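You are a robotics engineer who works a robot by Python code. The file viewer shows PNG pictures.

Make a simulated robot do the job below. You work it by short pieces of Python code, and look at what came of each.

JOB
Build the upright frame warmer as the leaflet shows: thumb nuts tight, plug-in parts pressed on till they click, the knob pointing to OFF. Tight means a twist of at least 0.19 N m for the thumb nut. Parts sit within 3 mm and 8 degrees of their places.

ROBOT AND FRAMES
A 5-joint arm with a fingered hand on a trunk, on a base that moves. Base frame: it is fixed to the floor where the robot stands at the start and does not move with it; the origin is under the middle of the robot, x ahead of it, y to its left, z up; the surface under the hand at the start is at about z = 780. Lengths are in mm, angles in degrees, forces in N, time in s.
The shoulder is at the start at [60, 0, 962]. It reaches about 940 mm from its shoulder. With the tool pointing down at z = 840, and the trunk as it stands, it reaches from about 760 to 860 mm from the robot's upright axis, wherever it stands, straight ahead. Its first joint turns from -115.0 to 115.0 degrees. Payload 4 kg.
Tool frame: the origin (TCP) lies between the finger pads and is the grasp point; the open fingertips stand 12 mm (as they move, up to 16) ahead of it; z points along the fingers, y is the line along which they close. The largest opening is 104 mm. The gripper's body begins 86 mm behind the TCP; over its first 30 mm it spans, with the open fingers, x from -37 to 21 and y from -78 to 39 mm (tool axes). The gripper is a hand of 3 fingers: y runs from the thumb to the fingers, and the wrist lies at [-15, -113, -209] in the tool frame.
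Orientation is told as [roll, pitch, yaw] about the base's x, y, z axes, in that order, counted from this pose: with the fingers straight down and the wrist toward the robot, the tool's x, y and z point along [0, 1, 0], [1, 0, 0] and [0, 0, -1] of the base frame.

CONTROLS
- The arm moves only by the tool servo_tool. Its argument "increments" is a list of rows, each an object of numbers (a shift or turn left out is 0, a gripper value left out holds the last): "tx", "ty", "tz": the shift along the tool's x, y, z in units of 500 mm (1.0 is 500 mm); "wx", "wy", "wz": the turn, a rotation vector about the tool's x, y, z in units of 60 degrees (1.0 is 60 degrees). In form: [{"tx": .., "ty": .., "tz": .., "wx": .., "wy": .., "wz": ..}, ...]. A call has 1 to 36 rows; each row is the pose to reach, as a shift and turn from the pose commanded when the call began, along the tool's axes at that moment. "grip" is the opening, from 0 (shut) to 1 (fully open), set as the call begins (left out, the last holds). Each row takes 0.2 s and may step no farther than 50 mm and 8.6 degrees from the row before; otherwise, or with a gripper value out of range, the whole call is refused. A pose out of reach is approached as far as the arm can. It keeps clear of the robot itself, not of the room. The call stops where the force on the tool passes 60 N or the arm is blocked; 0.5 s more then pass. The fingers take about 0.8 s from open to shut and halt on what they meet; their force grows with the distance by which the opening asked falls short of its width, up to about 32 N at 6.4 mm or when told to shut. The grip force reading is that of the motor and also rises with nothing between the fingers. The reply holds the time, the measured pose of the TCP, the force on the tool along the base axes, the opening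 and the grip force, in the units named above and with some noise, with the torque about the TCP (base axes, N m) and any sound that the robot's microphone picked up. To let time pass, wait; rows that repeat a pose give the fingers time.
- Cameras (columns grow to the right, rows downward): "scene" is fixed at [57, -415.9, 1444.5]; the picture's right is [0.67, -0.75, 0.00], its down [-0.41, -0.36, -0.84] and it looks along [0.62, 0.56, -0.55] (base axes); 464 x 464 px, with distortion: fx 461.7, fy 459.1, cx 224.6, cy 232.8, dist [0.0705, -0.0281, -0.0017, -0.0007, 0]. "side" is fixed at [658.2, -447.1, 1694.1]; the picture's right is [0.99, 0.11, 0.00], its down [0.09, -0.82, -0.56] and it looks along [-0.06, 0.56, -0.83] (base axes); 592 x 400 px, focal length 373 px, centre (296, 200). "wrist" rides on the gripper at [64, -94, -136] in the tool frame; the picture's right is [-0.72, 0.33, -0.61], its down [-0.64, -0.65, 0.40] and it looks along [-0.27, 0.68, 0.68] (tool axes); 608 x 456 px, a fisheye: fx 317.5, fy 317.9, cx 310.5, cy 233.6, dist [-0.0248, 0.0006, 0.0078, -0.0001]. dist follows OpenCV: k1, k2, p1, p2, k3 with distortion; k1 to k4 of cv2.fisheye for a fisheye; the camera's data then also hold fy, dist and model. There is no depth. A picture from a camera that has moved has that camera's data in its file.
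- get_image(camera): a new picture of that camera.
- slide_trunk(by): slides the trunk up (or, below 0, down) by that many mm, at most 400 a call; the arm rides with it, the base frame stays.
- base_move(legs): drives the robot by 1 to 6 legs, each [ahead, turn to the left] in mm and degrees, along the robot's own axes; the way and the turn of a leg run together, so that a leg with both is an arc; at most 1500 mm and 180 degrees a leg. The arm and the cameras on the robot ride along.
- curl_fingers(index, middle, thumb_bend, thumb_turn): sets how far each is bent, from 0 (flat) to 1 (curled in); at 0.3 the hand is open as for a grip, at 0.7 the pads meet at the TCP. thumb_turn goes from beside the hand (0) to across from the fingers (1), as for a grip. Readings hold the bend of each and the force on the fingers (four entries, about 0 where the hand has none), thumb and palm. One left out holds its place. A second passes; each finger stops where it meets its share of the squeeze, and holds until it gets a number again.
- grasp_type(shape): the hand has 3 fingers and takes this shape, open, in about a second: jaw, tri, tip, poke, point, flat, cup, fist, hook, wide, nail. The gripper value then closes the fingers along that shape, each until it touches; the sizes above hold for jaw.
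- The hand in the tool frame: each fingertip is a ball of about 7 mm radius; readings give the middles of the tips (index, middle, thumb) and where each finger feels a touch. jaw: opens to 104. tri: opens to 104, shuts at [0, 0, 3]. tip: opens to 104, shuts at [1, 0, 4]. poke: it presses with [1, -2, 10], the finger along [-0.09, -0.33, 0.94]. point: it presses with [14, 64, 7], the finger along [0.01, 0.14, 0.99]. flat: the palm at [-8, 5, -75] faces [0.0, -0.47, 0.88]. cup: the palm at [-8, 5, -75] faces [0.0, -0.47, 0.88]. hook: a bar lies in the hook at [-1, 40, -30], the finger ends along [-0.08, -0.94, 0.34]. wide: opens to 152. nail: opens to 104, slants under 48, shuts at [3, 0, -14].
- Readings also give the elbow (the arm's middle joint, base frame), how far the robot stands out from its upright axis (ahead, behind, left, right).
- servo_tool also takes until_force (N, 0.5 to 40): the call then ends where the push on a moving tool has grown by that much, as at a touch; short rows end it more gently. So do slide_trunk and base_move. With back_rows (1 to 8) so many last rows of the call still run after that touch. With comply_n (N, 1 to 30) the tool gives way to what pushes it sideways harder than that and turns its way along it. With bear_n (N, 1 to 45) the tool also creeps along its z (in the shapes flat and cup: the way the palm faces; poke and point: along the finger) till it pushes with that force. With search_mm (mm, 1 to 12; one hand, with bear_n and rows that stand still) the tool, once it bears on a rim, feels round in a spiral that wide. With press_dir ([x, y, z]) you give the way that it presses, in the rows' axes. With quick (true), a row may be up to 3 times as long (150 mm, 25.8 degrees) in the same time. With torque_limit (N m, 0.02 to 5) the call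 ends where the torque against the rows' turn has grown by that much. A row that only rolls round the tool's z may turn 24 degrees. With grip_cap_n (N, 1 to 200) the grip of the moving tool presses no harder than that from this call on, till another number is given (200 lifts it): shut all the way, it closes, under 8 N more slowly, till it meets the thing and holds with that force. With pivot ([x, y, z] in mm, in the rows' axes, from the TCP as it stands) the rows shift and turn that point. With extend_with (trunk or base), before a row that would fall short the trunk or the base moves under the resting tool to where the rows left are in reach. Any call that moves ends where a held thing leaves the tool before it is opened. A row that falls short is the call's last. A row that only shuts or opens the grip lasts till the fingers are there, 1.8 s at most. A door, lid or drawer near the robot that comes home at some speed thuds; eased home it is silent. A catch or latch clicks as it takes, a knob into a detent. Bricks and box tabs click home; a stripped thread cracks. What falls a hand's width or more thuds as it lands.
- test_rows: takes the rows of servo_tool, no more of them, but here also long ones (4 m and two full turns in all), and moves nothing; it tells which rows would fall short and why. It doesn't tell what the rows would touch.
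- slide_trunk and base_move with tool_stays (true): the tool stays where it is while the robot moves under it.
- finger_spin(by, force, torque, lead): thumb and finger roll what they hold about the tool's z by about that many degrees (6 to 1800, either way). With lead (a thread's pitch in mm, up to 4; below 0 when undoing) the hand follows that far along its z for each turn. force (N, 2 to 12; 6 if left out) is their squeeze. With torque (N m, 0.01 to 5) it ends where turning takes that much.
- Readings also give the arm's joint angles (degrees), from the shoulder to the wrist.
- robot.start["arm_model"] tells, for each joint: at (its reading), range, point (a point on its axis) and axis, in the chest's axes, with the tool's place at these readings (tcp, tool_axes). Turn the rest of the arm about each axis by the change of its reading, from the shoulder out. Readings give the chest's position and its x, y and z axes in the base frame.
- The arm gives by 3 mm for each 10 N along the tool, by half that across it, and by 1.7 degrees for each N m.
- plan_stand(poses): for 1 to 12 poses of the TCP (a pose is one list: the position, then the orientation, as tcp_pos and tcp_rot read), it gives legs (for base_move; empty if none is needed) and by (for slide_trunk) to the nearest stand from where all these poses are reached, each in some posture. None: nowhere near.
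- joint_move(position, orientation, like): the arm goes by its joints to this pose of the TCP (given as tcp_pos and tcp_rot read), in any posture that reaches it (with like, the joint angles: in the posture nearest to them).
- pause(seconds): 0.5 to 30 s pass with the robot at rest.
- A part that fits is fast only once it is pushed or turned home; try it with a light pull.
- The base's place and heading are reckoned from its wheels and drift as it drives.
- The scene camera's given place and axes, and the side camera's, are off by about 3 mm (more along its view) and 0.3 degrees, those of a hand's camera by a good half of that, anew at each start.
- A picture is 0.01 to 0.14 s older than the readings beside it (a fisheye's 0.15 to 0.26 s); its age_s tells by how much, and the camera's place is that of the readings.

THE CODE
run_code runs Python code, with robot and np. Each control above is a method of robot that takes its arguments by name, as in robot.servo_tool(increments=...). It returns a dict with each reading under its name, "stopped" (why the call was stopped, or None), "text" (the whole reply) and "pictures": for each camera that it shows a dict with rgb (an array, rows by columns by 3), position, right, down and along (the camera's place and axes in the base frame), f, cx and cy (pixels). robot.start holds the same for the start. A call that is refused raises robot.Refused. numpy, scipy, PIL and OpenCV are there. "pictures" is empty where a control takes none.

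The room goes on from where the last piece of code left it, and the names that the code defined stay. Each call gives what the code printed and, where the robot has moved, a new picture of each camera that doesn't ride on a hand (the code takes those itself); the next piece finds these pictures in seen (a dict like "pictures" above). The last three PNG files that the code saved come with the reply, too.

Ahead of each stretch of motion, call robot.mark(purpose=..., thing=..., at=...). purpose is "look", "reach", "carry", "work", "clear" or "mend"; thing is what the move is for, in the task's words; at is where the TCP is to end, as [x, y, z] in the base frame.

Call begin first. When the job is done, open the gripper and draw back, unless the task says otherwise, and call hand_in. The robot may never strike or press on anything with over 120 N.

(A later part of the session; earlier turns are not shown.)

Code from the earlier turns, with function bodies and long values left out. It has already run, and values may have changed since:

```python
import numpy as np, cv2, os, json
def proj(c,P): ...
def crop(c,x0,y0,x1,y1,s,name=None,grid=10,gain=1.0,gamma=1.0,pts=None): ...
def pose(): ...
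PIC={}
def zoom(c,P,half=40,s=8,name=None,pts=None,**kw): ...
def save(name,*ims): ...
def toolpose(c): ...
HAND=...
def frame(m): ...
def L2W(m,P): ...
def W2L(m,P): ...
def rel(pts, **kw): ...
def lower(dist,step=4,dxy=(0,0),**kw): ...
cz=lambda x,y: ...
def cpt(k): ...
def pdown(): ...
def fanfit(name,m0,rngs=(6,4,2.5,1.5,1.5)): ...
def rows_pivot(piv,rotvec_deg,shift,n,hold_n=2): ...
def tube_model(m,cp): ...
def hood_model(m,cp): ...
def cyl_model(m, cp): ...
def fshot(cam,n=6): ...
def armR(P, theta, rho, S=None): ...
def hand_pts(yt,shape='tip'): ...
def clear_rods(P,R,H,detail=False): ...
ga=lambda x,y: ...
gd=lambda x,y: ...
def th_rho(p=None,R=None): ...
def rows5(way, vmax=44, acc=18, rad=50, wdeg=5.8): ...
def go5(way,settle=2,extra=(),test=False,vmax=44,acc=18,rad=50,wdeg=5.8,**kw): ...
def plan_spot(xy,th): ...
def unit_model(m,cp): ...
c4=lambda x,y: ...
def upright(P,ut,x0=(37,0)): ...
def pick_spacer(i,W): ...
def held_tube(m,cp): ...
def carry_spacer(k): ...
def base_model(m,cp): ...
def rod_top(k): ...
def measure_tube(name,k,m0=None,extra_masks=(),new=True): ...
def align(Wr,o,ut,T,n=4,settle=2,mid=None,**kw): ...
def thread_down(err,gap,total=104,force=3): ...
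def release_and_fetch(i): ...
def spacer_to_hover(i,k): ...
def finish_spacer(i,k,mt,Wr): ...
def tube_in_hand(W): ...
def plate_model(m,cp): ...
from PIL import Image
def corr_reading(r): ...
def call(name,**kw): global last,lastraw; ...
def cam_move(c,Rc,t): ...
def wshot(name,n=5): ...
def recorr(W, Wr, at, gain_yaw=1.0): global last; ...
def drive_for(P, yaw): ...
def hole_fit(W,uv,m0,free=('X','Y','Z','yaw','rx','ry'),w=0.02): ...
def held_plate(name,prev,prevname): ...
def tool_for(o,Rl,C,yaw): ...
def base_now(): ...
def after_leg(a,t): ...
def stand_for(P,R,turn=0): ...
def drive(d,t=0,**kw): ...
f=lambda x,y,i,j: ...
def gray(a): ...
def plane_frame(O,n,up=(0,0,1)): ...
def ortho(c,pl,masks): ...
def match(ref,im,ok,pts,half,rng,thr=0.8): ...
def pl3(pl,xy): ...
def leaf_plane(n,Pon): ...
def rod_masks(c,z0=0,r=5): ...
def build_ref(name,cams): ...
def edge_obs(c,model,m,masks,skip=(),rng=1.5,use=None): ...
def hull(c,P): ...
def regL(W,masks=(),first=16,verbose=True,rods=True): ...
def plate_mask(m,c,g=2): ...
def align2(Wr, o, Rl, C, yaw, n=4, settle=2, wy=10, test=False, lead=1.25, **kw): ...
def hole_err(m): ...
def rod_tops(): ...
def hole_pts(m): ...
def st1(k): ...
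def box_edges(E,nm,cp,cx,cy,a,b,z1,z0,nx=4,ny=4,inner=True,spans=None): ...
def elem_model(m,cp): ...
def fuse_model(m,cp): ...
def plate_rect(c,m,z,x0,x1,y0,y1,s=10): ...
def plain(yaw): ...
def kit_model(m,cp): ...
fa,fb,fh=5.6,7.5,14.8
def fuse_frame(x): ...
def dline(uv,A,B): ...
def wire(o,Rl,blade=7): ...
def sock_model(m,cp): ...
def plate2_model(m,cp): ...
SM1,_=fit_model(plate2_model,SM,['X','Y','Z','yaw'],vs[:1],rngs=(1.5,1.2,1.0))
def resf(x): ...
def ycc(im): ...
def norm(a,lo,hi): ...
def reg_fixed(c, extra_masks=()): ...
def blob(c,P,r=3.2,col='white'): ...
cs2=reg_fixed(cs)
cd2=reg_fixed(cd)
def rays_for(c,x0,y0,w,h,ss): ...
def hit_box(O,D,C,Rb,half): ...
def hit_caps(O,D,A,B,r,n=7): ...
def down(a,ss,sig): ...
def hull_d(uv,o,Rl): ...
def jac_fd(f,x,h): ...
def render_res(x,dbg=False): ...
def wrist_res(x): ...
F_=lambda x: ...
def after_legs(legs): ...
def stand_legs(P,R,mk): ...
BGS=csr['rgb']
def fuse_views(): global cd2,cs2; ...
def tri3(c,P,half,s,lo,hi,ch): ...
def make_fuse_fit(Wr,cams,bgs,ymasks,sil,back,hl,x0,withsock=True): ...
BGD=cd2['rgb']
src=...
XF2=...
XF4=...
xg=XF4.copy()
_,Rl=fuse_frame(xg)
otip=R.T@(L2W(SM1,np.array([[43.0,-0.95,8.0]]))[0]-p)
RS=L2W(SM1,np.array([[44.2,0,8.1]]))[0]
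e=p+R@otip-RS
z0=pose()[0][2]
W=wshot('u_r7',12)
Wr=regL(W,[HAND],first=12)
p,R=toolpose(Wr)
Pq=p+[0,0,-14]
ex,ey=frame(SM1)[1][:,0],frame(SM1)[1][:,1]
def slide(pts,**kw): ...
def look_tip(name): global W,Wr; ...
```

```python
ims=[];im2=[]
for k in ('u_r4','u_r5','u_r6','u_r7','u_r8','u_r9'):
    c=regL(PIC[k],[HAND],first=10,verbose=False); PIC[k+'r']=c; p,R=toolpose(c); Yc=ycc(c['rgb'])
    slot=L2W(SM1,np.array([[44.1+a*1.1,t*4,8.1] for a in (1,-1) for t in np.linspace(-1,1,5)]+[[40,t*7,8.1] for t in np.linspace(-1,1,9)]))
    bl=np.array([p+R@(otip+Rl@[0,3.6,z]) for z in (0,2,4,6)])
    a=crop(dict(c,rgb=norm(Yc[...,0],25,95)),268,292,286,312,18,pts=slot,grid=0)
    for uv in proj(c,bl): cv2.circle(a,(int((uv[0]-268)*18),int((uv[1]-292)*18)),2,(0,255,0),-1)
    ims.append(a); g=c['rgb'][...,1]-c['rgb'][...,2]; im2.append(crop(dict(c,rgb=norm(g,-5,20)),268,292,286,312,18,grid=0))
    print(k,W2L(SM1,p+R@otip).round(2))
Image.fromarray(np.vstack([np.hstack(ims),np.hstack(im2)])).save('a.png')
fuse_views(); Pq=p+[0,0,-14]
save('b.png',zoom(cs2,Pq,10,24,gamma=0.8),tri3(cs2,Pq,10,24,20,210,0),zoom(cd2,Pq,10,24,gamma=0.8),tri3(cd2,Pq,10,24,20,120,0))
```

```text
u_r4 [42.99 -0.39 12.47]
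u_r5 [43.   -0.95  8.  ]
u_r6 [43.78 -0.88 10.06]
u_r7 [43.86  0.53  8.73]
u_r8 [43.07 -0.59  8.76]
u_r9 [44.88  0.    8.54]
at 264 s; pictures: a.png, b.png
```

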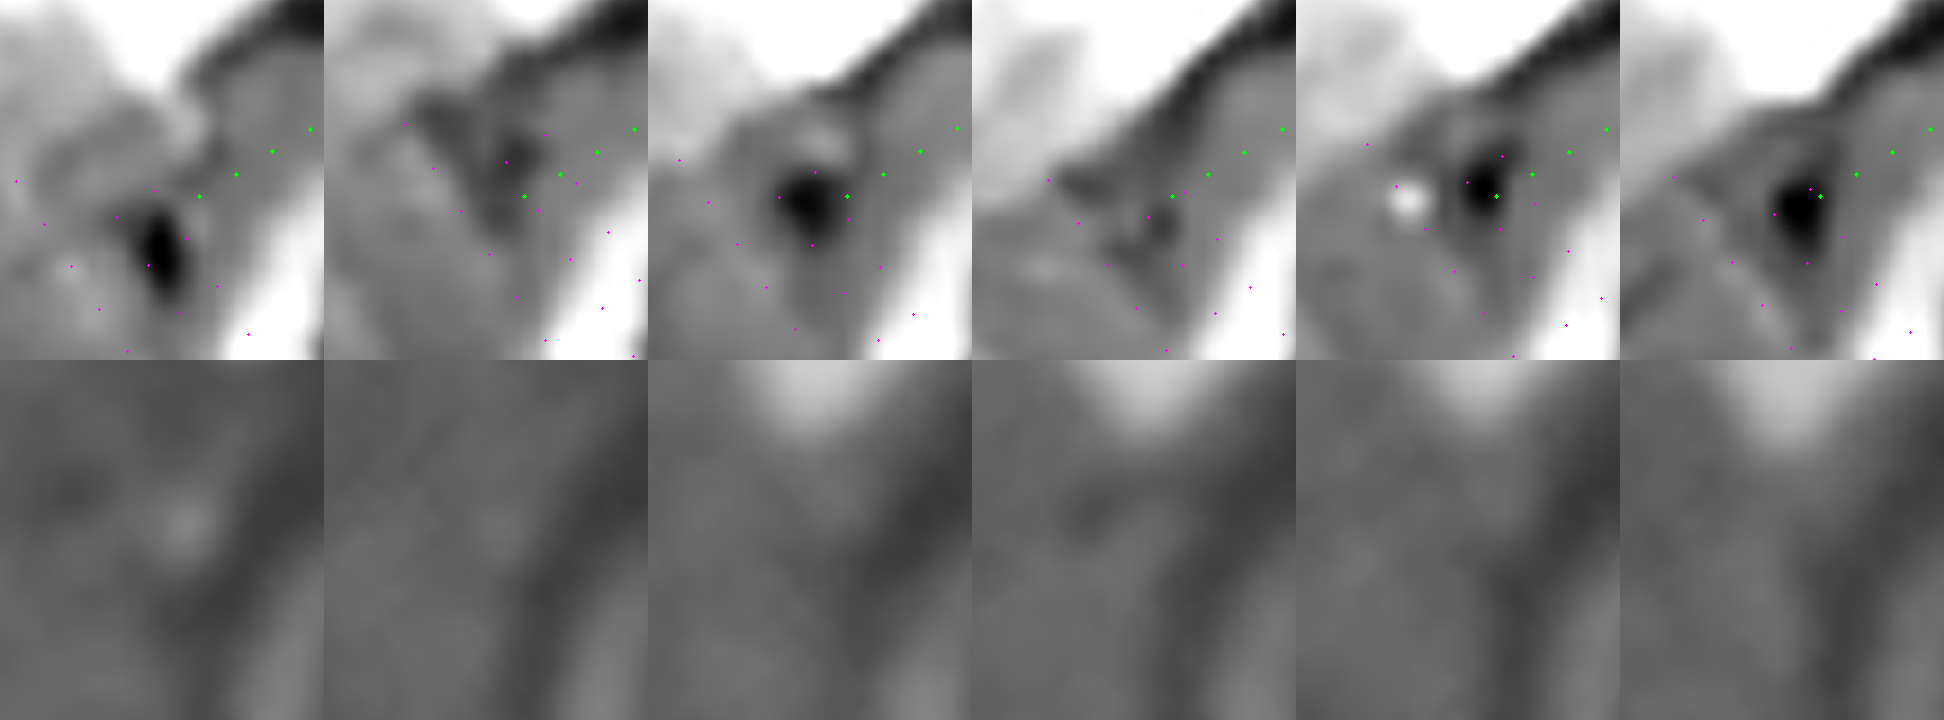

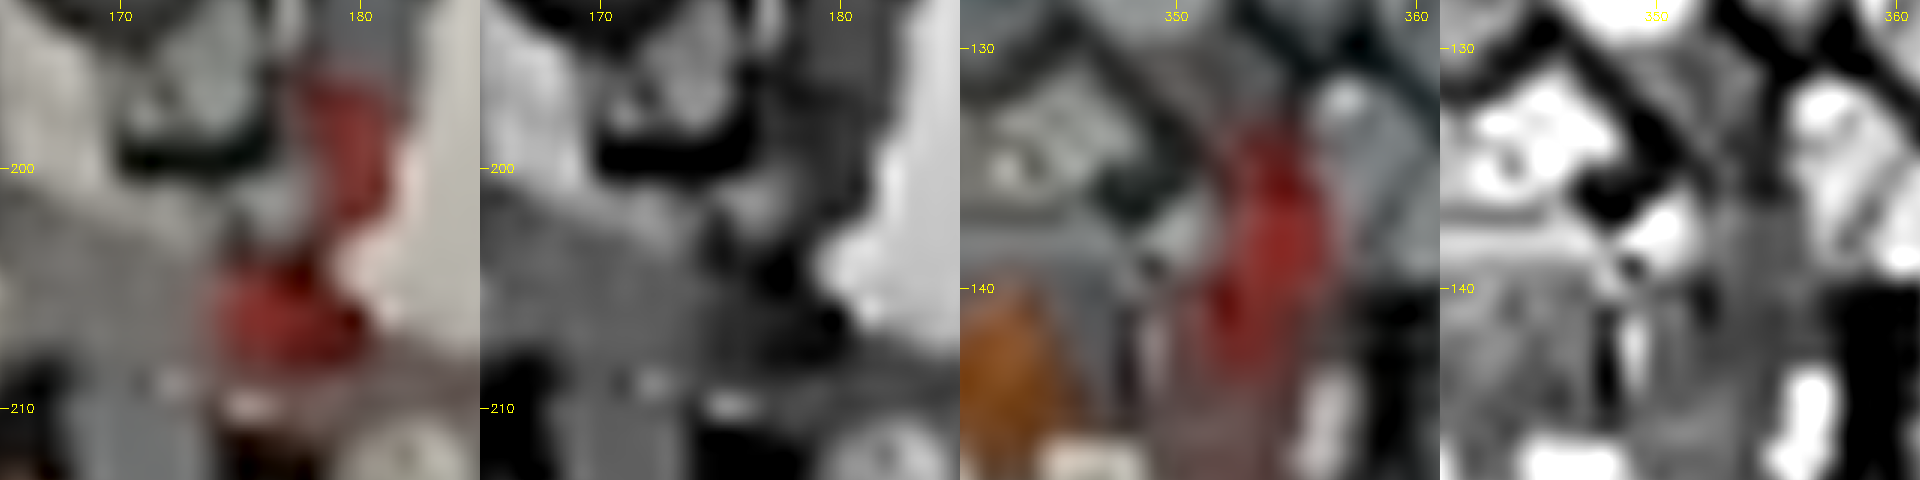

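```python
slide([(-0.1,-0.6,0),(-0.3,-1.1,0),(-0.7,-1.2,-0.1),(-1.1,-1.2,-0.2),(-1.5,-1.2,-0.2),(-1.9,-1.2,-0.2),(-2.3,-1.2,-0.2),(-2.3,-1.2,-0.2),(-2.3,-1.2,-0.2)],extra=['finger forces'])
t=look_tip('u_ra')
save('c.png',crop(PIC['u_r9'],258,274,318,324,15,gamma=0.7),crop(Wr,258,274,318,324,15,gamma=0.7))
```

```text
stopped=None | time=265.9 | tcp_pos=[736.1, 348.9, 882.4] | tcp_rot=[0.1, -11.6, 32.65] | contact_force=[1.7, 0.4, 2.7] | ft_torque=[-0.01, -0.01, 0.01] | gripper_width=2.3 | grip_force=10.3 | finger forces=[5.3, 8.4, 0.1, 0.1, 7.7, 0.0]
   > mean force: [0.5, 0.92, 3.01]
   > touch: [[3.4, 8.6, 4.4], [-8.2, 9.4, 4.0], [-2.6, -1.9, 3.0]]
   > joints allow a turn about the tool's z of: [0.0, 0.0]
u_ra tool by camera [737.  349.  883.2] [  0.04 -11.64  32.66]
tip [43.4  -0.98  8.56]
at 266 s; pictures: scene, side, c.png
```

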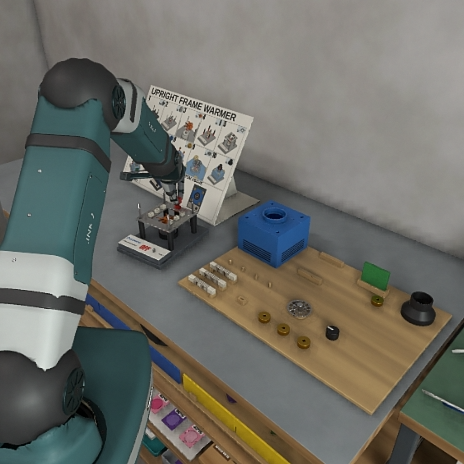

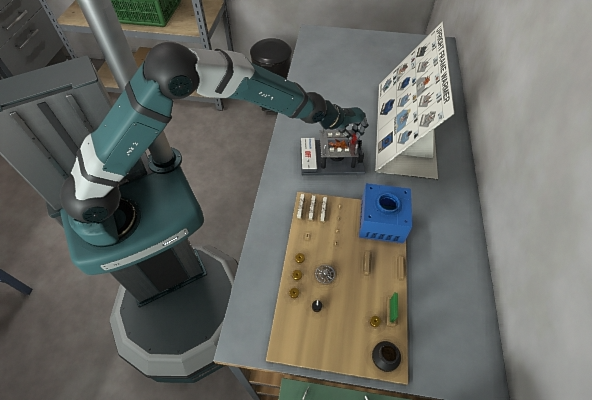

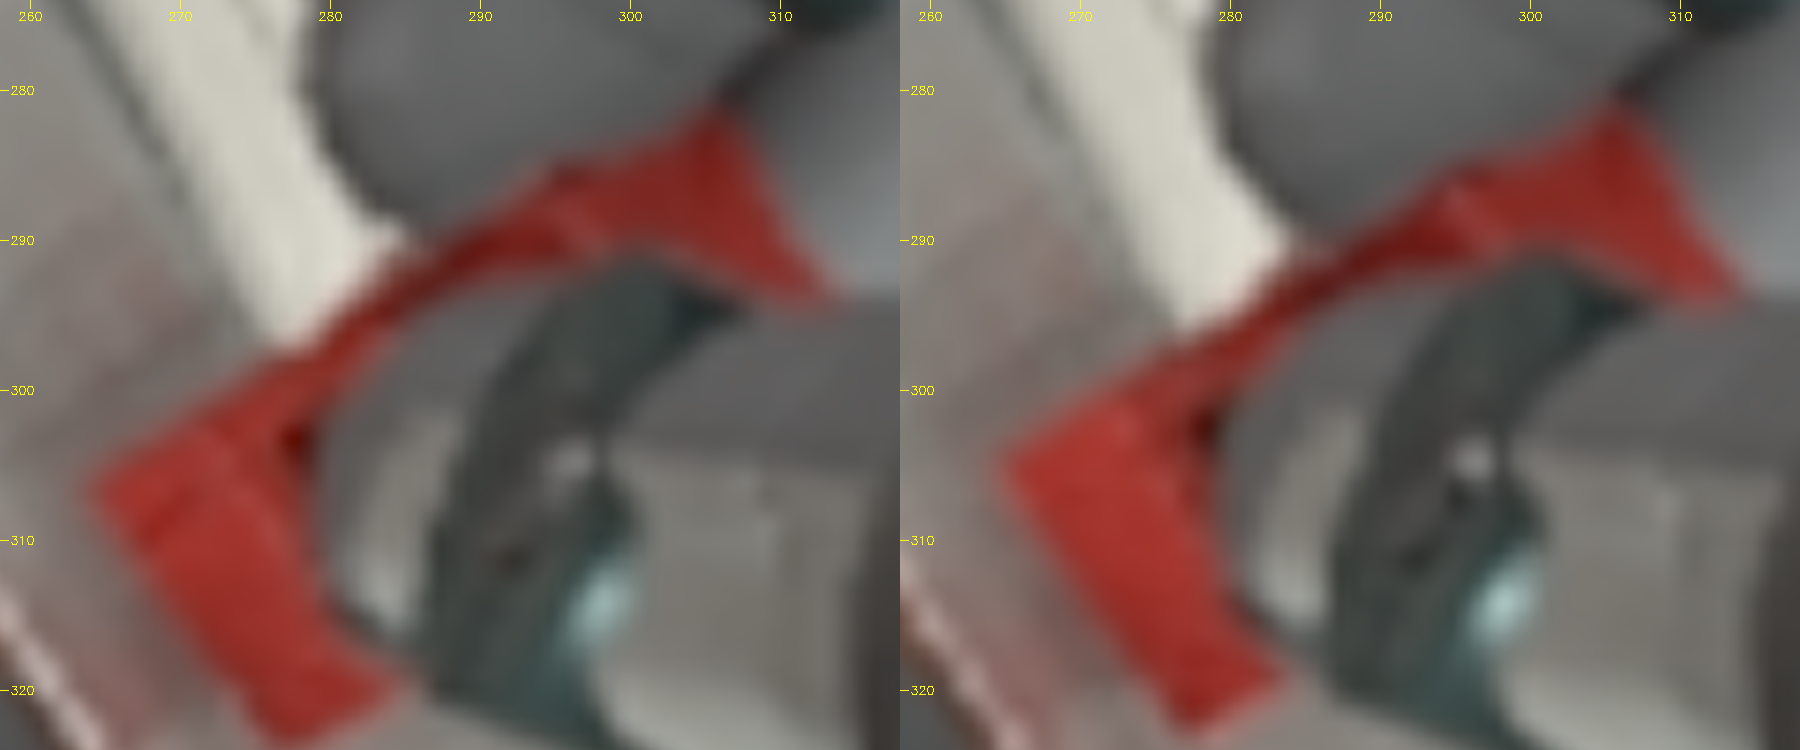

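```python
slide([(-0.3,0.1,0.3),(-0.6,0.2,0.3),(-0.9,0.2,0.3),(-1.2,0.2,0.2),(-1.5,0.2,0.2),(-1.5,0.2,0.2),(-1.5,0.2,0.2)],extra=['finger forces'])
t=look_tip('u_rb')
save('c.png',crop(PIC['u_ra'],258,274,318,324,15,gamma=0.7),crop(Wr,258,274,318,324,15,gamma=0.7))
```

```text
stopped=None | time=267.4 | tcp_pos=[734.6, 349.7, 882.0] | tcp_rot=[0.1, -11.6, 32.65] | contact_force=[0.6, 0.6, 1.7] | ft_torque=[0.0, -0.05, 0.03] | gripper_width=2.3 | grip_force=10.3 | finger forces=[4.8, 8.5, 0.0, 0.1, 7.9, 0.1]
   > mean force: [0.67, 0.27, 3.31]
   > touch: [[3.2, 8.2, 4.4], [-8.6, 9.7, 4.1], [-3.4, -0.9, 2.1]]
   > joints allow a turn about the tool's z of: [0.0, 0.0]
u_rb tool by camera [735.  348.3 881.1] [  0.09 -11.57  32.67]
tip [42.27 -0.74  8.42]
at 267 s; pictures: scene, side, c.png
```

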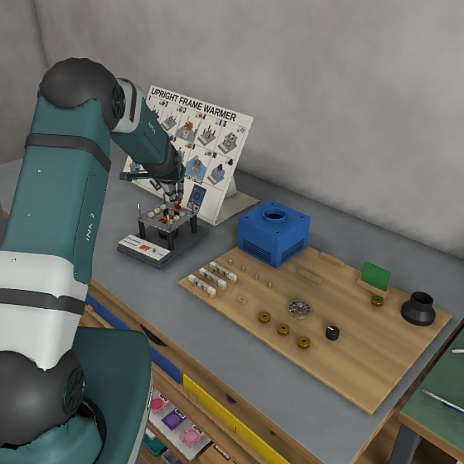

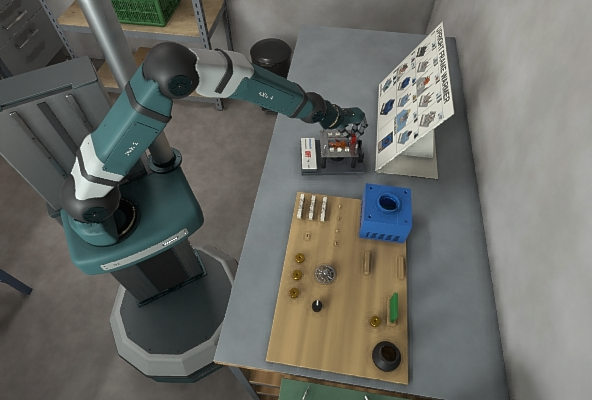

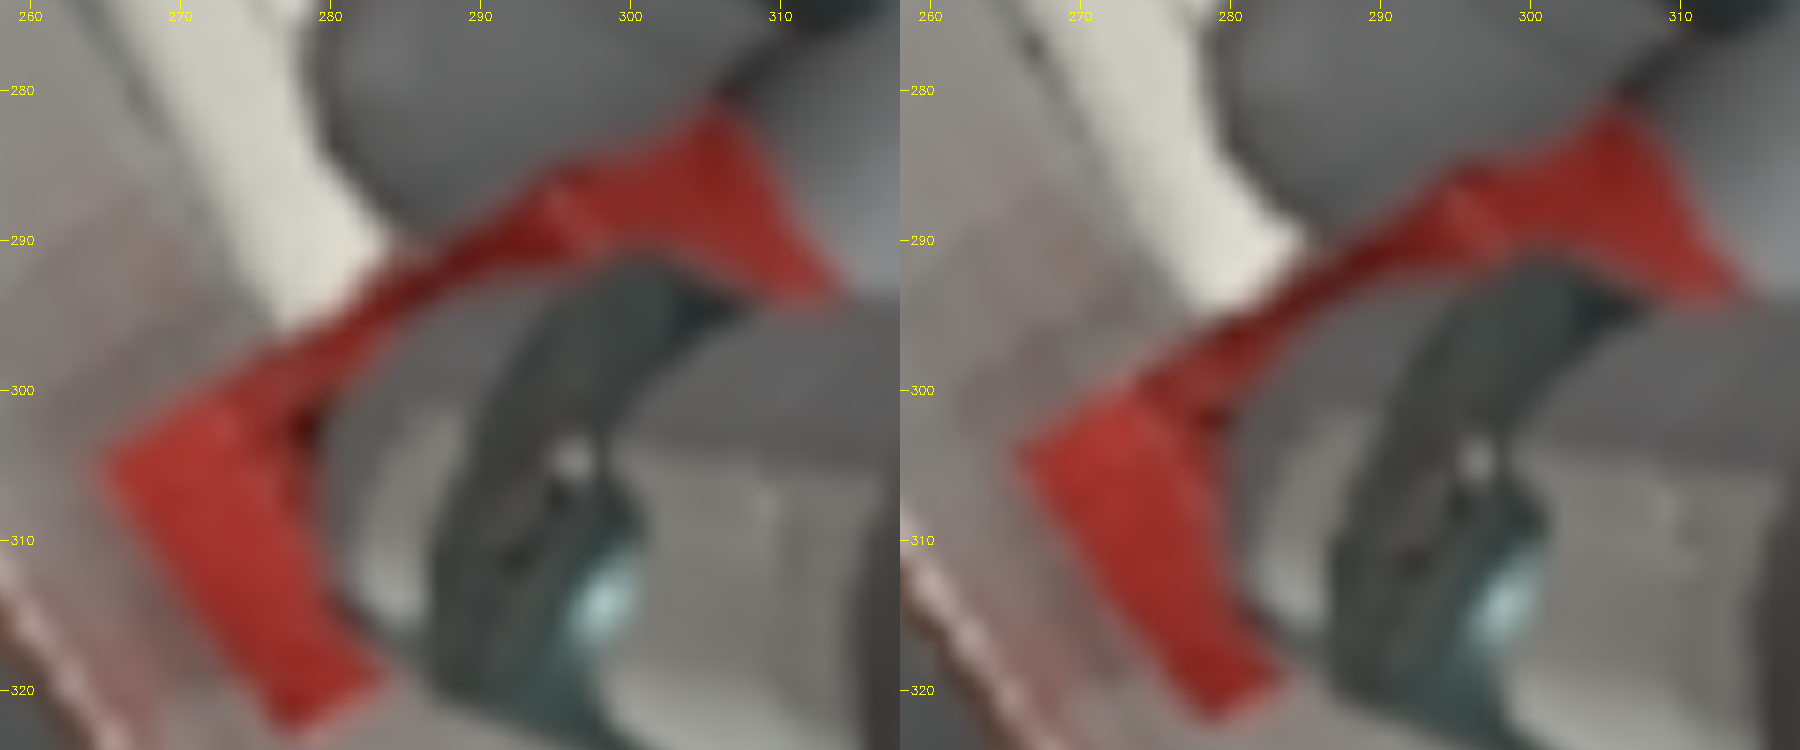

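```python
robot.mark(purpose='mend',thing='fuse',at=[736,349,922])
lower(-40,step=14,grip=None) if 0 else rel([[0,0,z] for z in (4,14,28,38,40,40,40)],extra=['finger forces','fingertips'])
W=wshot('u_rc',20); Wr=regL(W,[HAND],first=8); fuse_views(); p,R=toolpose(Wr); Y=ycc(Wr['rgb'])
Pq=p+[3,0,-12]
save('a.png',zoom(cs2,Pq,10,24,gamma=0.8),tri3(cs2,Pq,10,24,20,210,0),zoom(cd2,Pq,10,24,gamma=0.8),tri3(cd2,Pq,10,24,20,160,0))
save('c.png',crop(Wr,270,274,316,304,20,gamma=0.7),crop(dict(Wr,rgb=norm(Y[...,0],25,130)),270,274,316,304,20))
```

```text
stopped=None | time=269.1 | tcp_pos=[734.0, 349.0, 921.4] | tcp_rot=[0.2, -11.5, 32.65] | contact_force=[-0.2, 0.8, -0.4] | ft_torque=[-0.03, 0.04, -0.02] | gripper_width=2.3 | grip_force=10.5 | finger forces=[4.8, 7.9, 0.0, 0.0, 7.9, 0.1] | fingertips=[[7.3, 9.6, 4.9], [-8.8, 12.8, 4.4], [-1.4, -5.5, 2.6]]
   > mean force: [0.09, 0.12, -0.01]
   > touch: [[3.2, 8.1, 3.4], [-7.5, 10.1, 4.6], [-3.5, -0.7, 3.4]]
   > joints allow a turn about the tool's z of: [0.0, 0.0]
u_rc tool by camera [733.6 348.8 921.2] [  0.24 -11.52  32.67]
regL {'leaf': 93, 'panel': 18} med 0.028 adj [ 1.33 -1.07  0.57 -0.18  0.   -0.02] sd [0.03 0.01 0.06] tool [734.92 347.68 921.75] [  0.09 -11.43  32.69]
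at 269 s; pictures: scene, side, a.png, c.png
```

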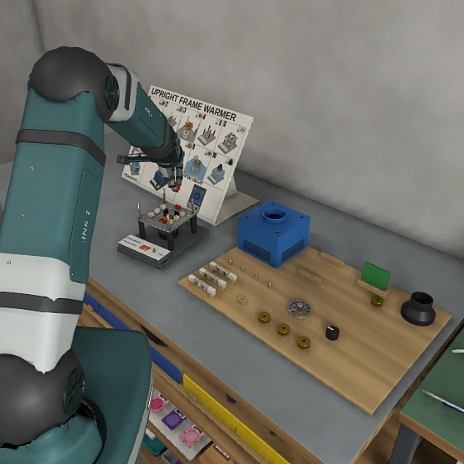

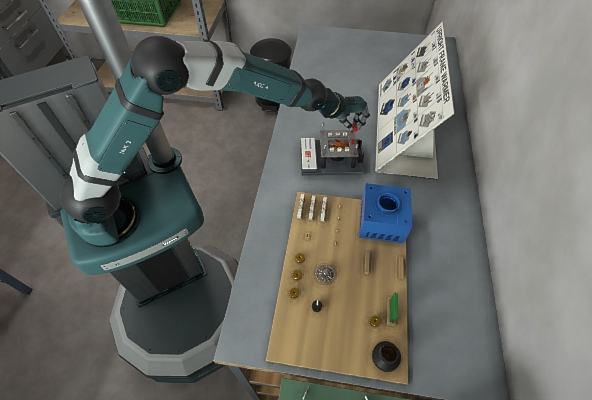

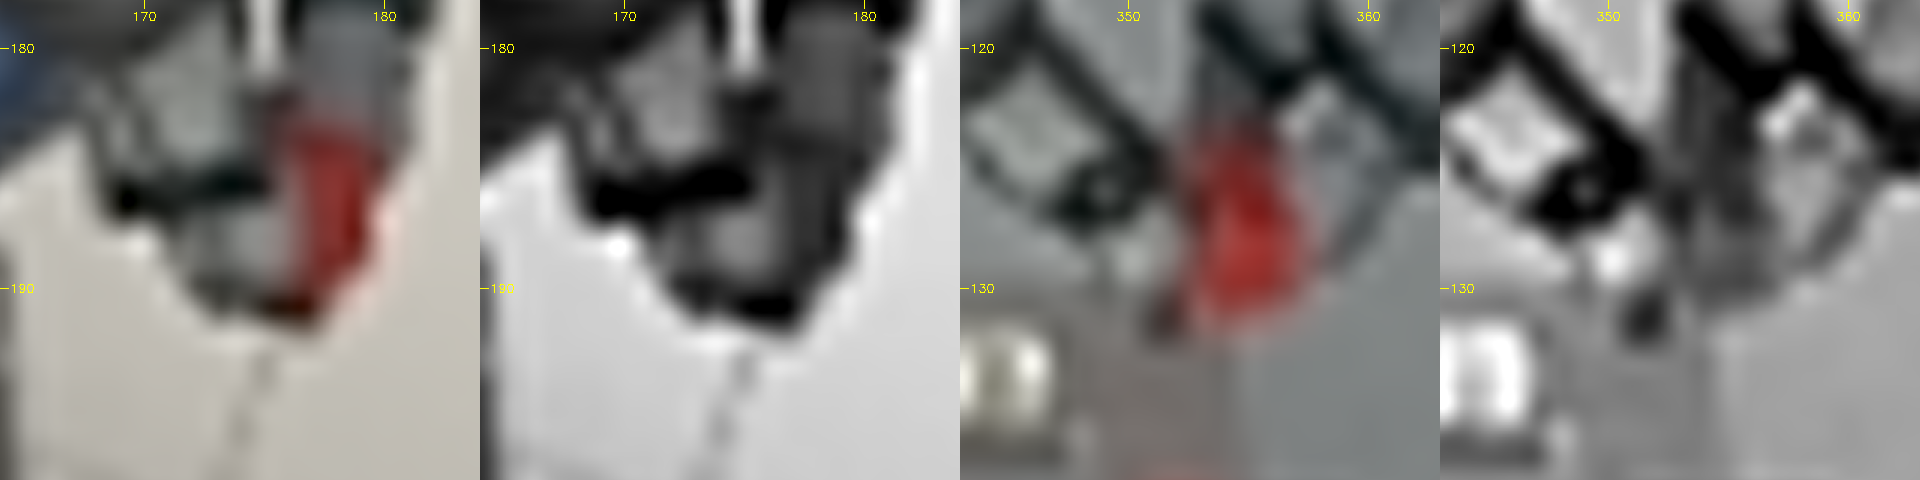

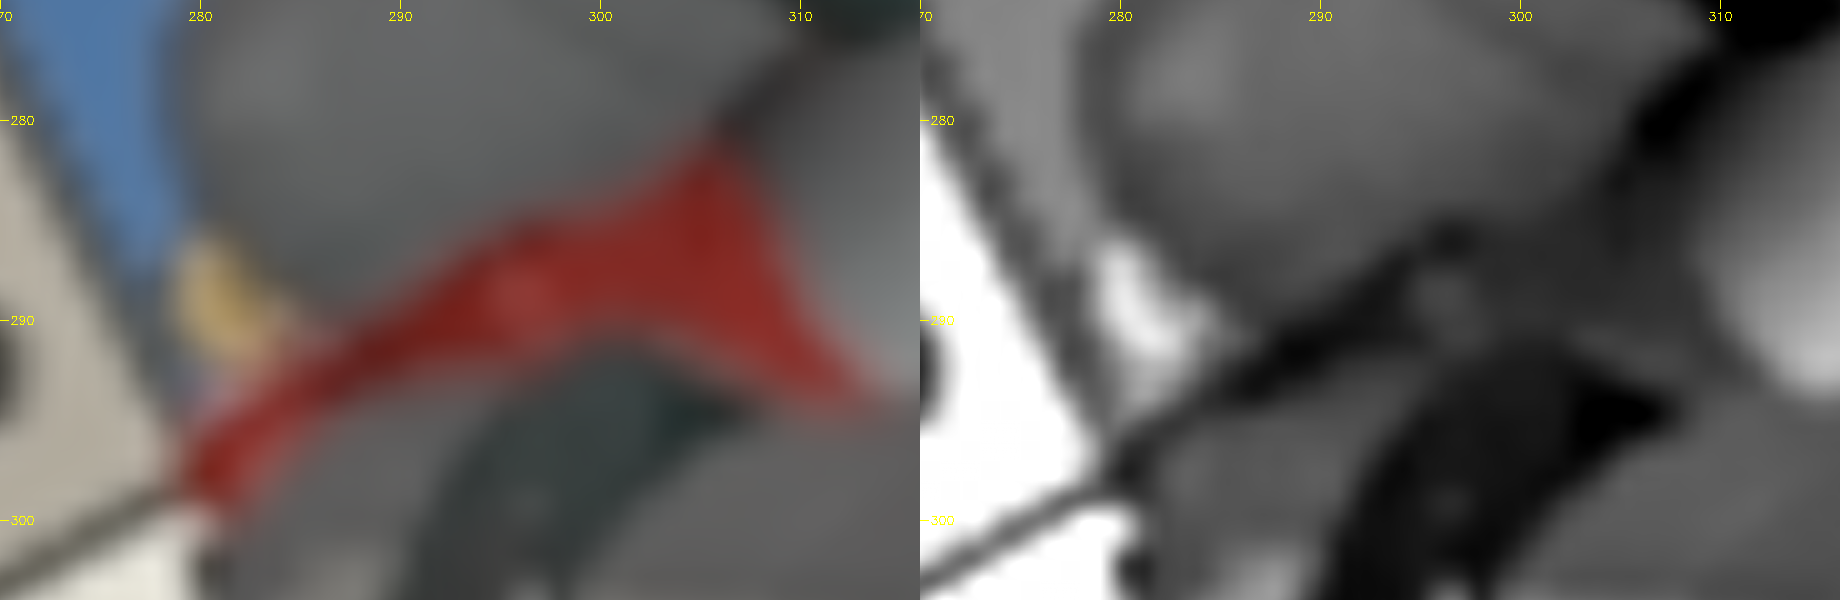

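```python
src2=src.replace("r.append(d_/0.4 if d_<0 else d_/0.8)","r.append(d_/0.4 if d_<0 else d_/1.6)")
exec(src2); WC=6
ym=(lambda x,y:((x>=175)&(y>=191)&(y<=194))|((x>=178)&(y>=187)&(y<=194)),lambda x,y:(x>=353)&(x<=357)&(y>=127)&(y<=134))
for x0_ in (XF2,XF4):
    XF5=make_fuse_fit(Wr,(cs2,cd2),(BGS,BGD),ym,sil=[(281,294.7),(284,292.8),(288,290.4),(292,287.3),(279.6,298.6)],back=[(307.5,284),(309.2,288),(311.5,291.5)],hl=(296.3,289),x0=x0_)
dd=ycc(cd2['rgb'])[...,0]/ycc(BGD)[...,0]; ds=ycc(cs2['rgb'])[...,0]/ycc(BGS)[...,0]
p,R=toolpose(Wr); o5,Rl5=fuse_frame(XF5); Pb=np.array([p+R@(o5+Rl5@[0,t*3.5,-fh-z]) for t in (-1,0,1) for z in (0,3.5,7)])
save('b.png',zoom(dict(cs2,rgb=norm(ds,0.2,1.15)),Pq,9,40,pts=Pb),zoom(dict(cd2,rgb=norm(dd,0.4,1.15)),Pq,9,40,pts=Pb))
```

```text
81.7 [-4.22  3.26 -2.11 10.38 -2.05 21.5   6.97  3.88 -0.    1.08  1.25  0.4  -0.19  0.11  0.63] [0.3  0.37 0.3  1.4  1.42 1.43]
[ 0.   0.7  0.8 -1.5 -0.1  1.9  1.1  0.1  0.6 -0.   1.8  1.2 -0.5  1.3  0.1 -1.1  1.9 -0.9 -1.4  1.2]
in plate frame [ 0.3 -0.8  3.7] blade tip [42.11 -0.87 48.13]
[81.6 60.8 40.1 26.9 70.5  1. ]
[73.1 69.7 55.1 65.7 64.6  1. ]
80.9 [-3.98  3.85 -1.78 12.34 -3.64 21.88  6.72  3.91 -0.    1.08  1.25  0.39 -0.22  0.33  0.51] [0.25 0.34 0.29 1.41 1.1  1.38]
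[ 0.   0.7  0.9 -1.3 -0.1  1.8  1.4  0.5  0.1 -0.   1.5  0.9 -1.   1.4  0.  -1.1  1.8 -1.  -0.7  0.8]
in plate frame [-1.5  0.8  3.2] blade tip [42.02 -1.12 48.18]
[80.9 61.4 40.2 29.3 71.3  1. ]
[77.1 69.9 54.1 64.9 64.1  1. ]
code157:6: RuntimeWarning: divide by zero encountered in divide
  dd=ycc(cd2['rgb'])[...,0]/ycc(BGD)[...,0]; ds=ycc(cs2['rgb'])[...,0]/ycc(BGS)[...,0]
code157:6: RuntimeWarning: invalid value encountered in divide
  dd=ycc(cd2['rgb'])[...,0]/ycc(BGD)[...,0]; ds=ycc(cs2['rgb'])[...,0]/ycc(BGS)[...,0]
code2:48: RuntimeWarning: invalid value encountered in cast
  def u8(a): return np.clip(a,0,255).astype(np.uint8)
at 269 s; pictures: a.png, b.png
```

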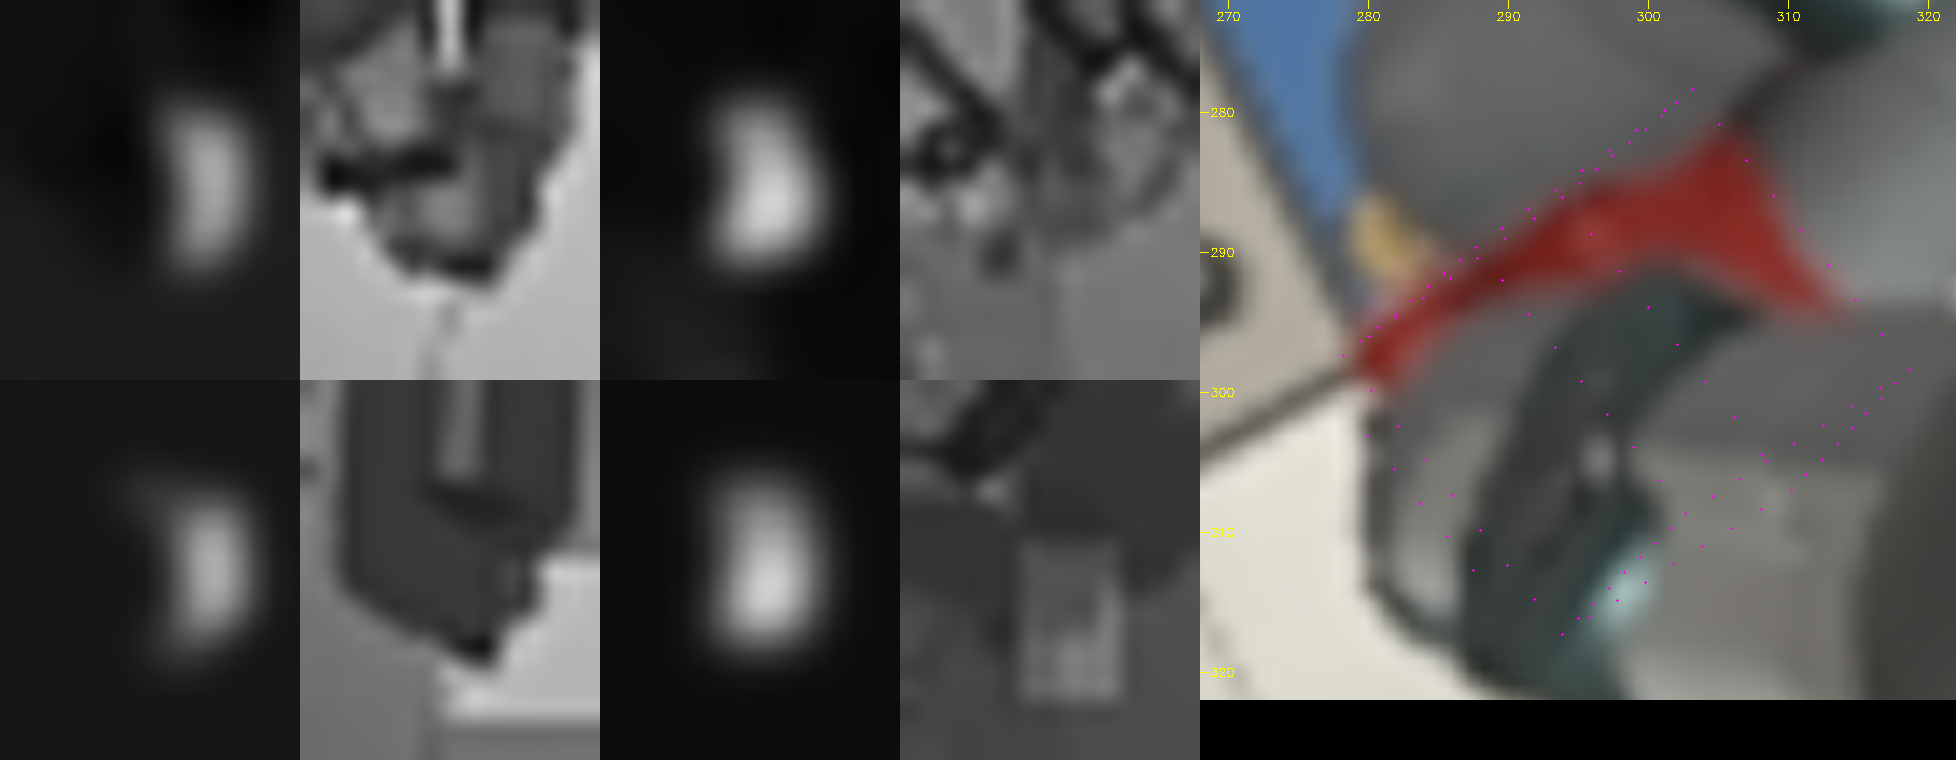

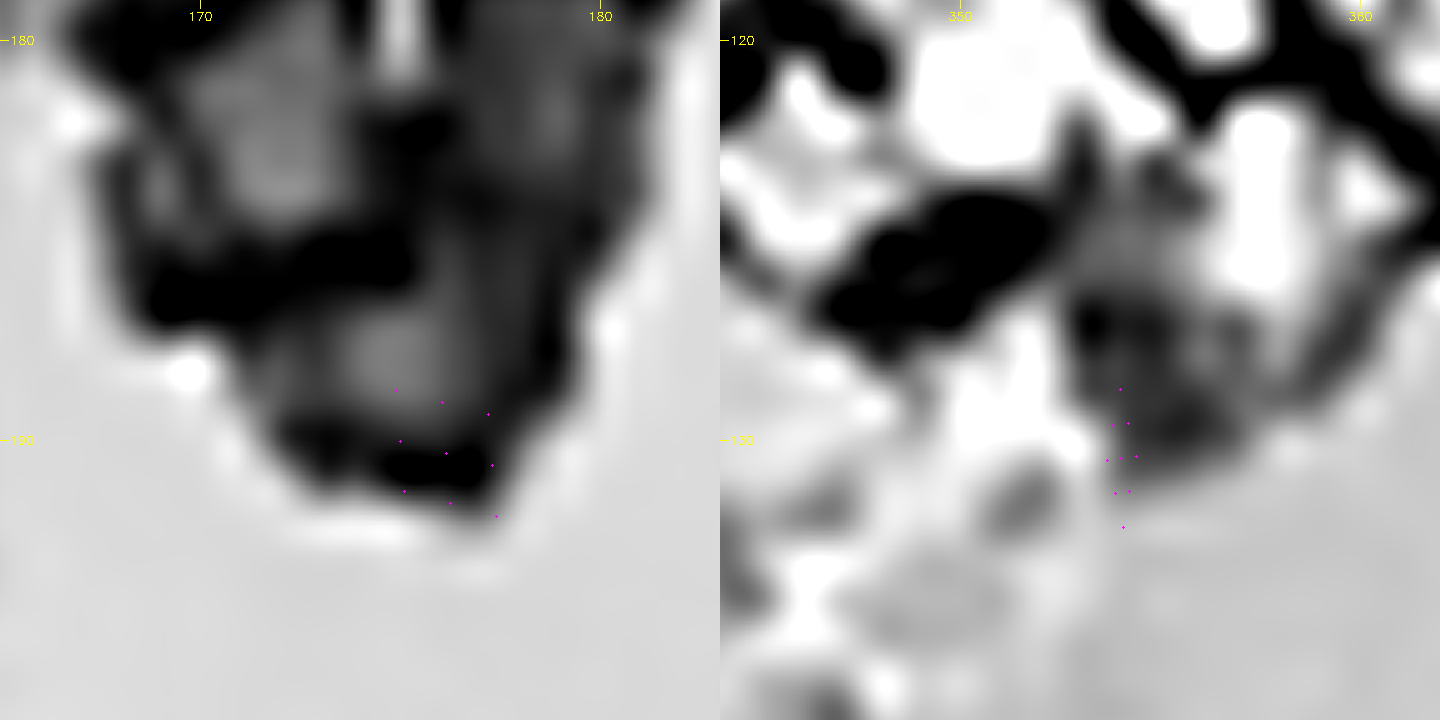

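```python
robot.mark(purpose='carry',thing='fuse',at=[737,349,876])
p,R=toolpose(Wr); print('est now',W2L(SM1,p+R@otip))
xg=XF5.copy(); xg[3:6]=[11.3,-3.5,22.3]; _,Rl=fuse_frame(xg)
TG=np.array([43.1,0.3,8.7])
align2(Wr,otip,Rl,L2W(SM1,(TG+[0,0,2.2])[None])[0],SM1['yaw'],n=4,wy=1.5)
t=look_tip('u_rd')
e=TG-t; z0=pose()[0][2]
slide([(e[0],e[1],0)]+[(e[0],e[1],-z) for z in np.arange(0.8,10.6,1.0)],until_force=3.0,extra=['finger forces']); print('down',z0-pose()[0][2])
t=look_tip('u_re')
save('c.png',crop(PIC['u_rd'],258,274,318,324,15,gamma=0.7),crop(Wr,258,274,318,324,15,gamma=0.7))
```

```text
est now [41.31323315 -0.56810996 47.71215269]
aim: th,rho [48.76  3.3 ] part [1.06 0.49 7.98] shift [  2.06   0.54 -36.69]
stopped=None | time=270.4 | tcp_pos=[736.4, 350.1, 883.3] | tcp_rot=[2.7, -12.1, 29.95] | contact_force=[-0.9, 0.3, 0.2] | ft_torque=[0.01, -0.02, -0.01] | gripper_width=2.3 | grip_force=10.5
   > mean force: [0.35, -0.04, -0.26]
   > touch: [[2.3, 8.4, 4.7], [-8.3, 9.5, 4.0], [-3.1, -0.9, 2.9]]
   > joints allow a turn about the tool's z of: [0.0, 0.0]
u_rd tool by camera [736.6 350.4 885. ] [  2.6  -12.12  30.  ]
tip [44.24  0.45 11.05]
stopped=stopped in row 7: the force on the tool changed by as much as was asked; the commanded pose now lies on the row's line, as far along as the tool got | time=272.3 | tcp_pos=[735.9, 349.0, 881.9] | tcp_rot=[2.7, -12.2, 29.95] | contact_force=[-0.9, -0.8, 1.6] | ft_torque=[-0.03, -0.04, -0.04] | gripper_width=2.3 | grip_force=10.6 | finger forces=[5.3, 8.2, 0.0, 0.0, 8.3, 0.0]
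   > touch: [[2.8, 8.4, 3.6], [-8.5, 10.3, 4.0], [-3.2, -1.5, 2.6]]
   > joints allow a turn about the tool's z of: [0.0, 0.0]
   > stopped in row 7: the force on the tool changed by as much as was asked; the commanded pose now lies on the row's line, as far along as the tool got
down 1.3999999999999773
u_re tool by camera [735.9 348.5 882.3] [  2.55 -12.13  29.92]
tip [42.65  0.02  8.79]
at 272 s; pictures: scene, side, c.png
```

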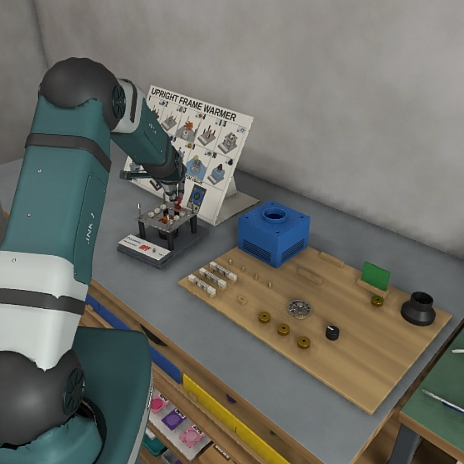

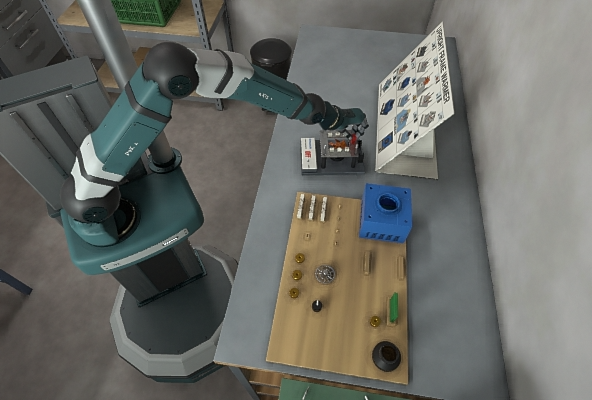

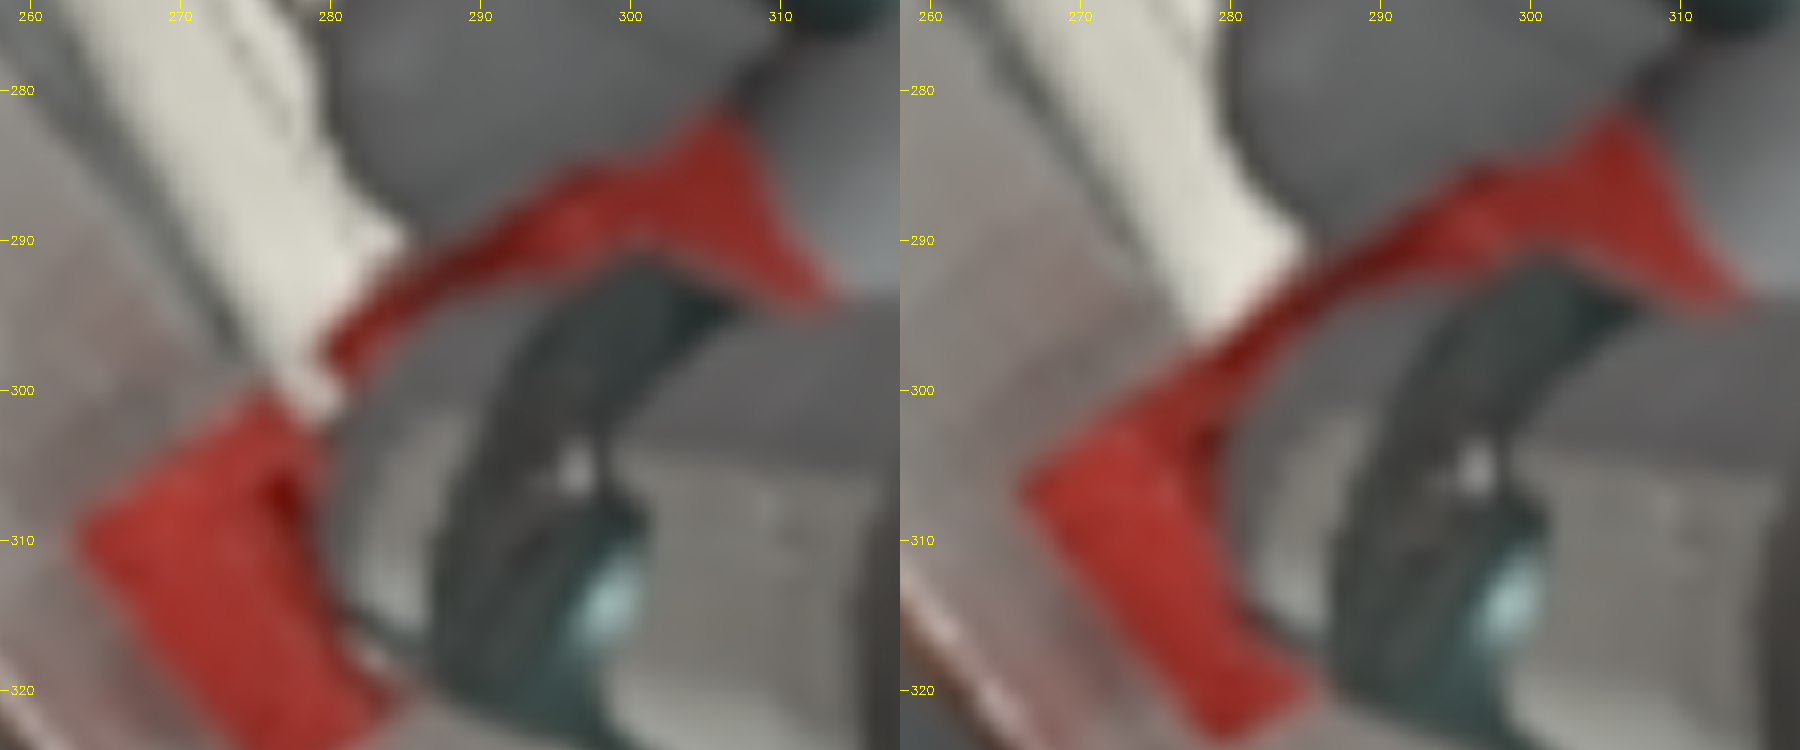

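```python
z0=pose()[0][2]
pts=[(0.25*k,0.25+0.55*(-1)**k,0) for k in range(1,9)]+[(2.0,0.25,0)]*2
slide(pts,bear_n=2.0,press_dir=[float(v) for v in pdown()],extra=['finger forces']); print('down',z0-pose()[0][2])
t=look_tip('u_rf')
save('c.png',crop(PIC['u_re'],258,274,318,324,15,gamma=0.7),crop(Wr,258,274,318,324,15,gamma=0.7))
```

```text
stopped=None | time=274.6 | tcp_pos=[736.9, 349.8, 882.4] | tcp_rot=[2.5, -12.1, 29.95] | contact_force=[0.3, -0.5, 1.6] | ft_torque=[0.01, 0.02, 0.0] | gripper_width=2.3 | grip_force=11.1 | finger forces=[5.2, 8.2, 0.0, 0.0, 8.4, 0.0]
   > touch: [[3.4, 8.4, 4.1], [-8.0, 10.0, 4.2], [-2.8, -1.4, 3.3]]
   > joints allow a turn about the tool's z of: [0.0, 0.0]
down -0.5
u_rf tool by camera [738.7 349.2 883.3] [  2.51 -12.19  29.94]
tip [44.48  0.34  8.59]
at 275 s; pictures: scene, side, c.png
```

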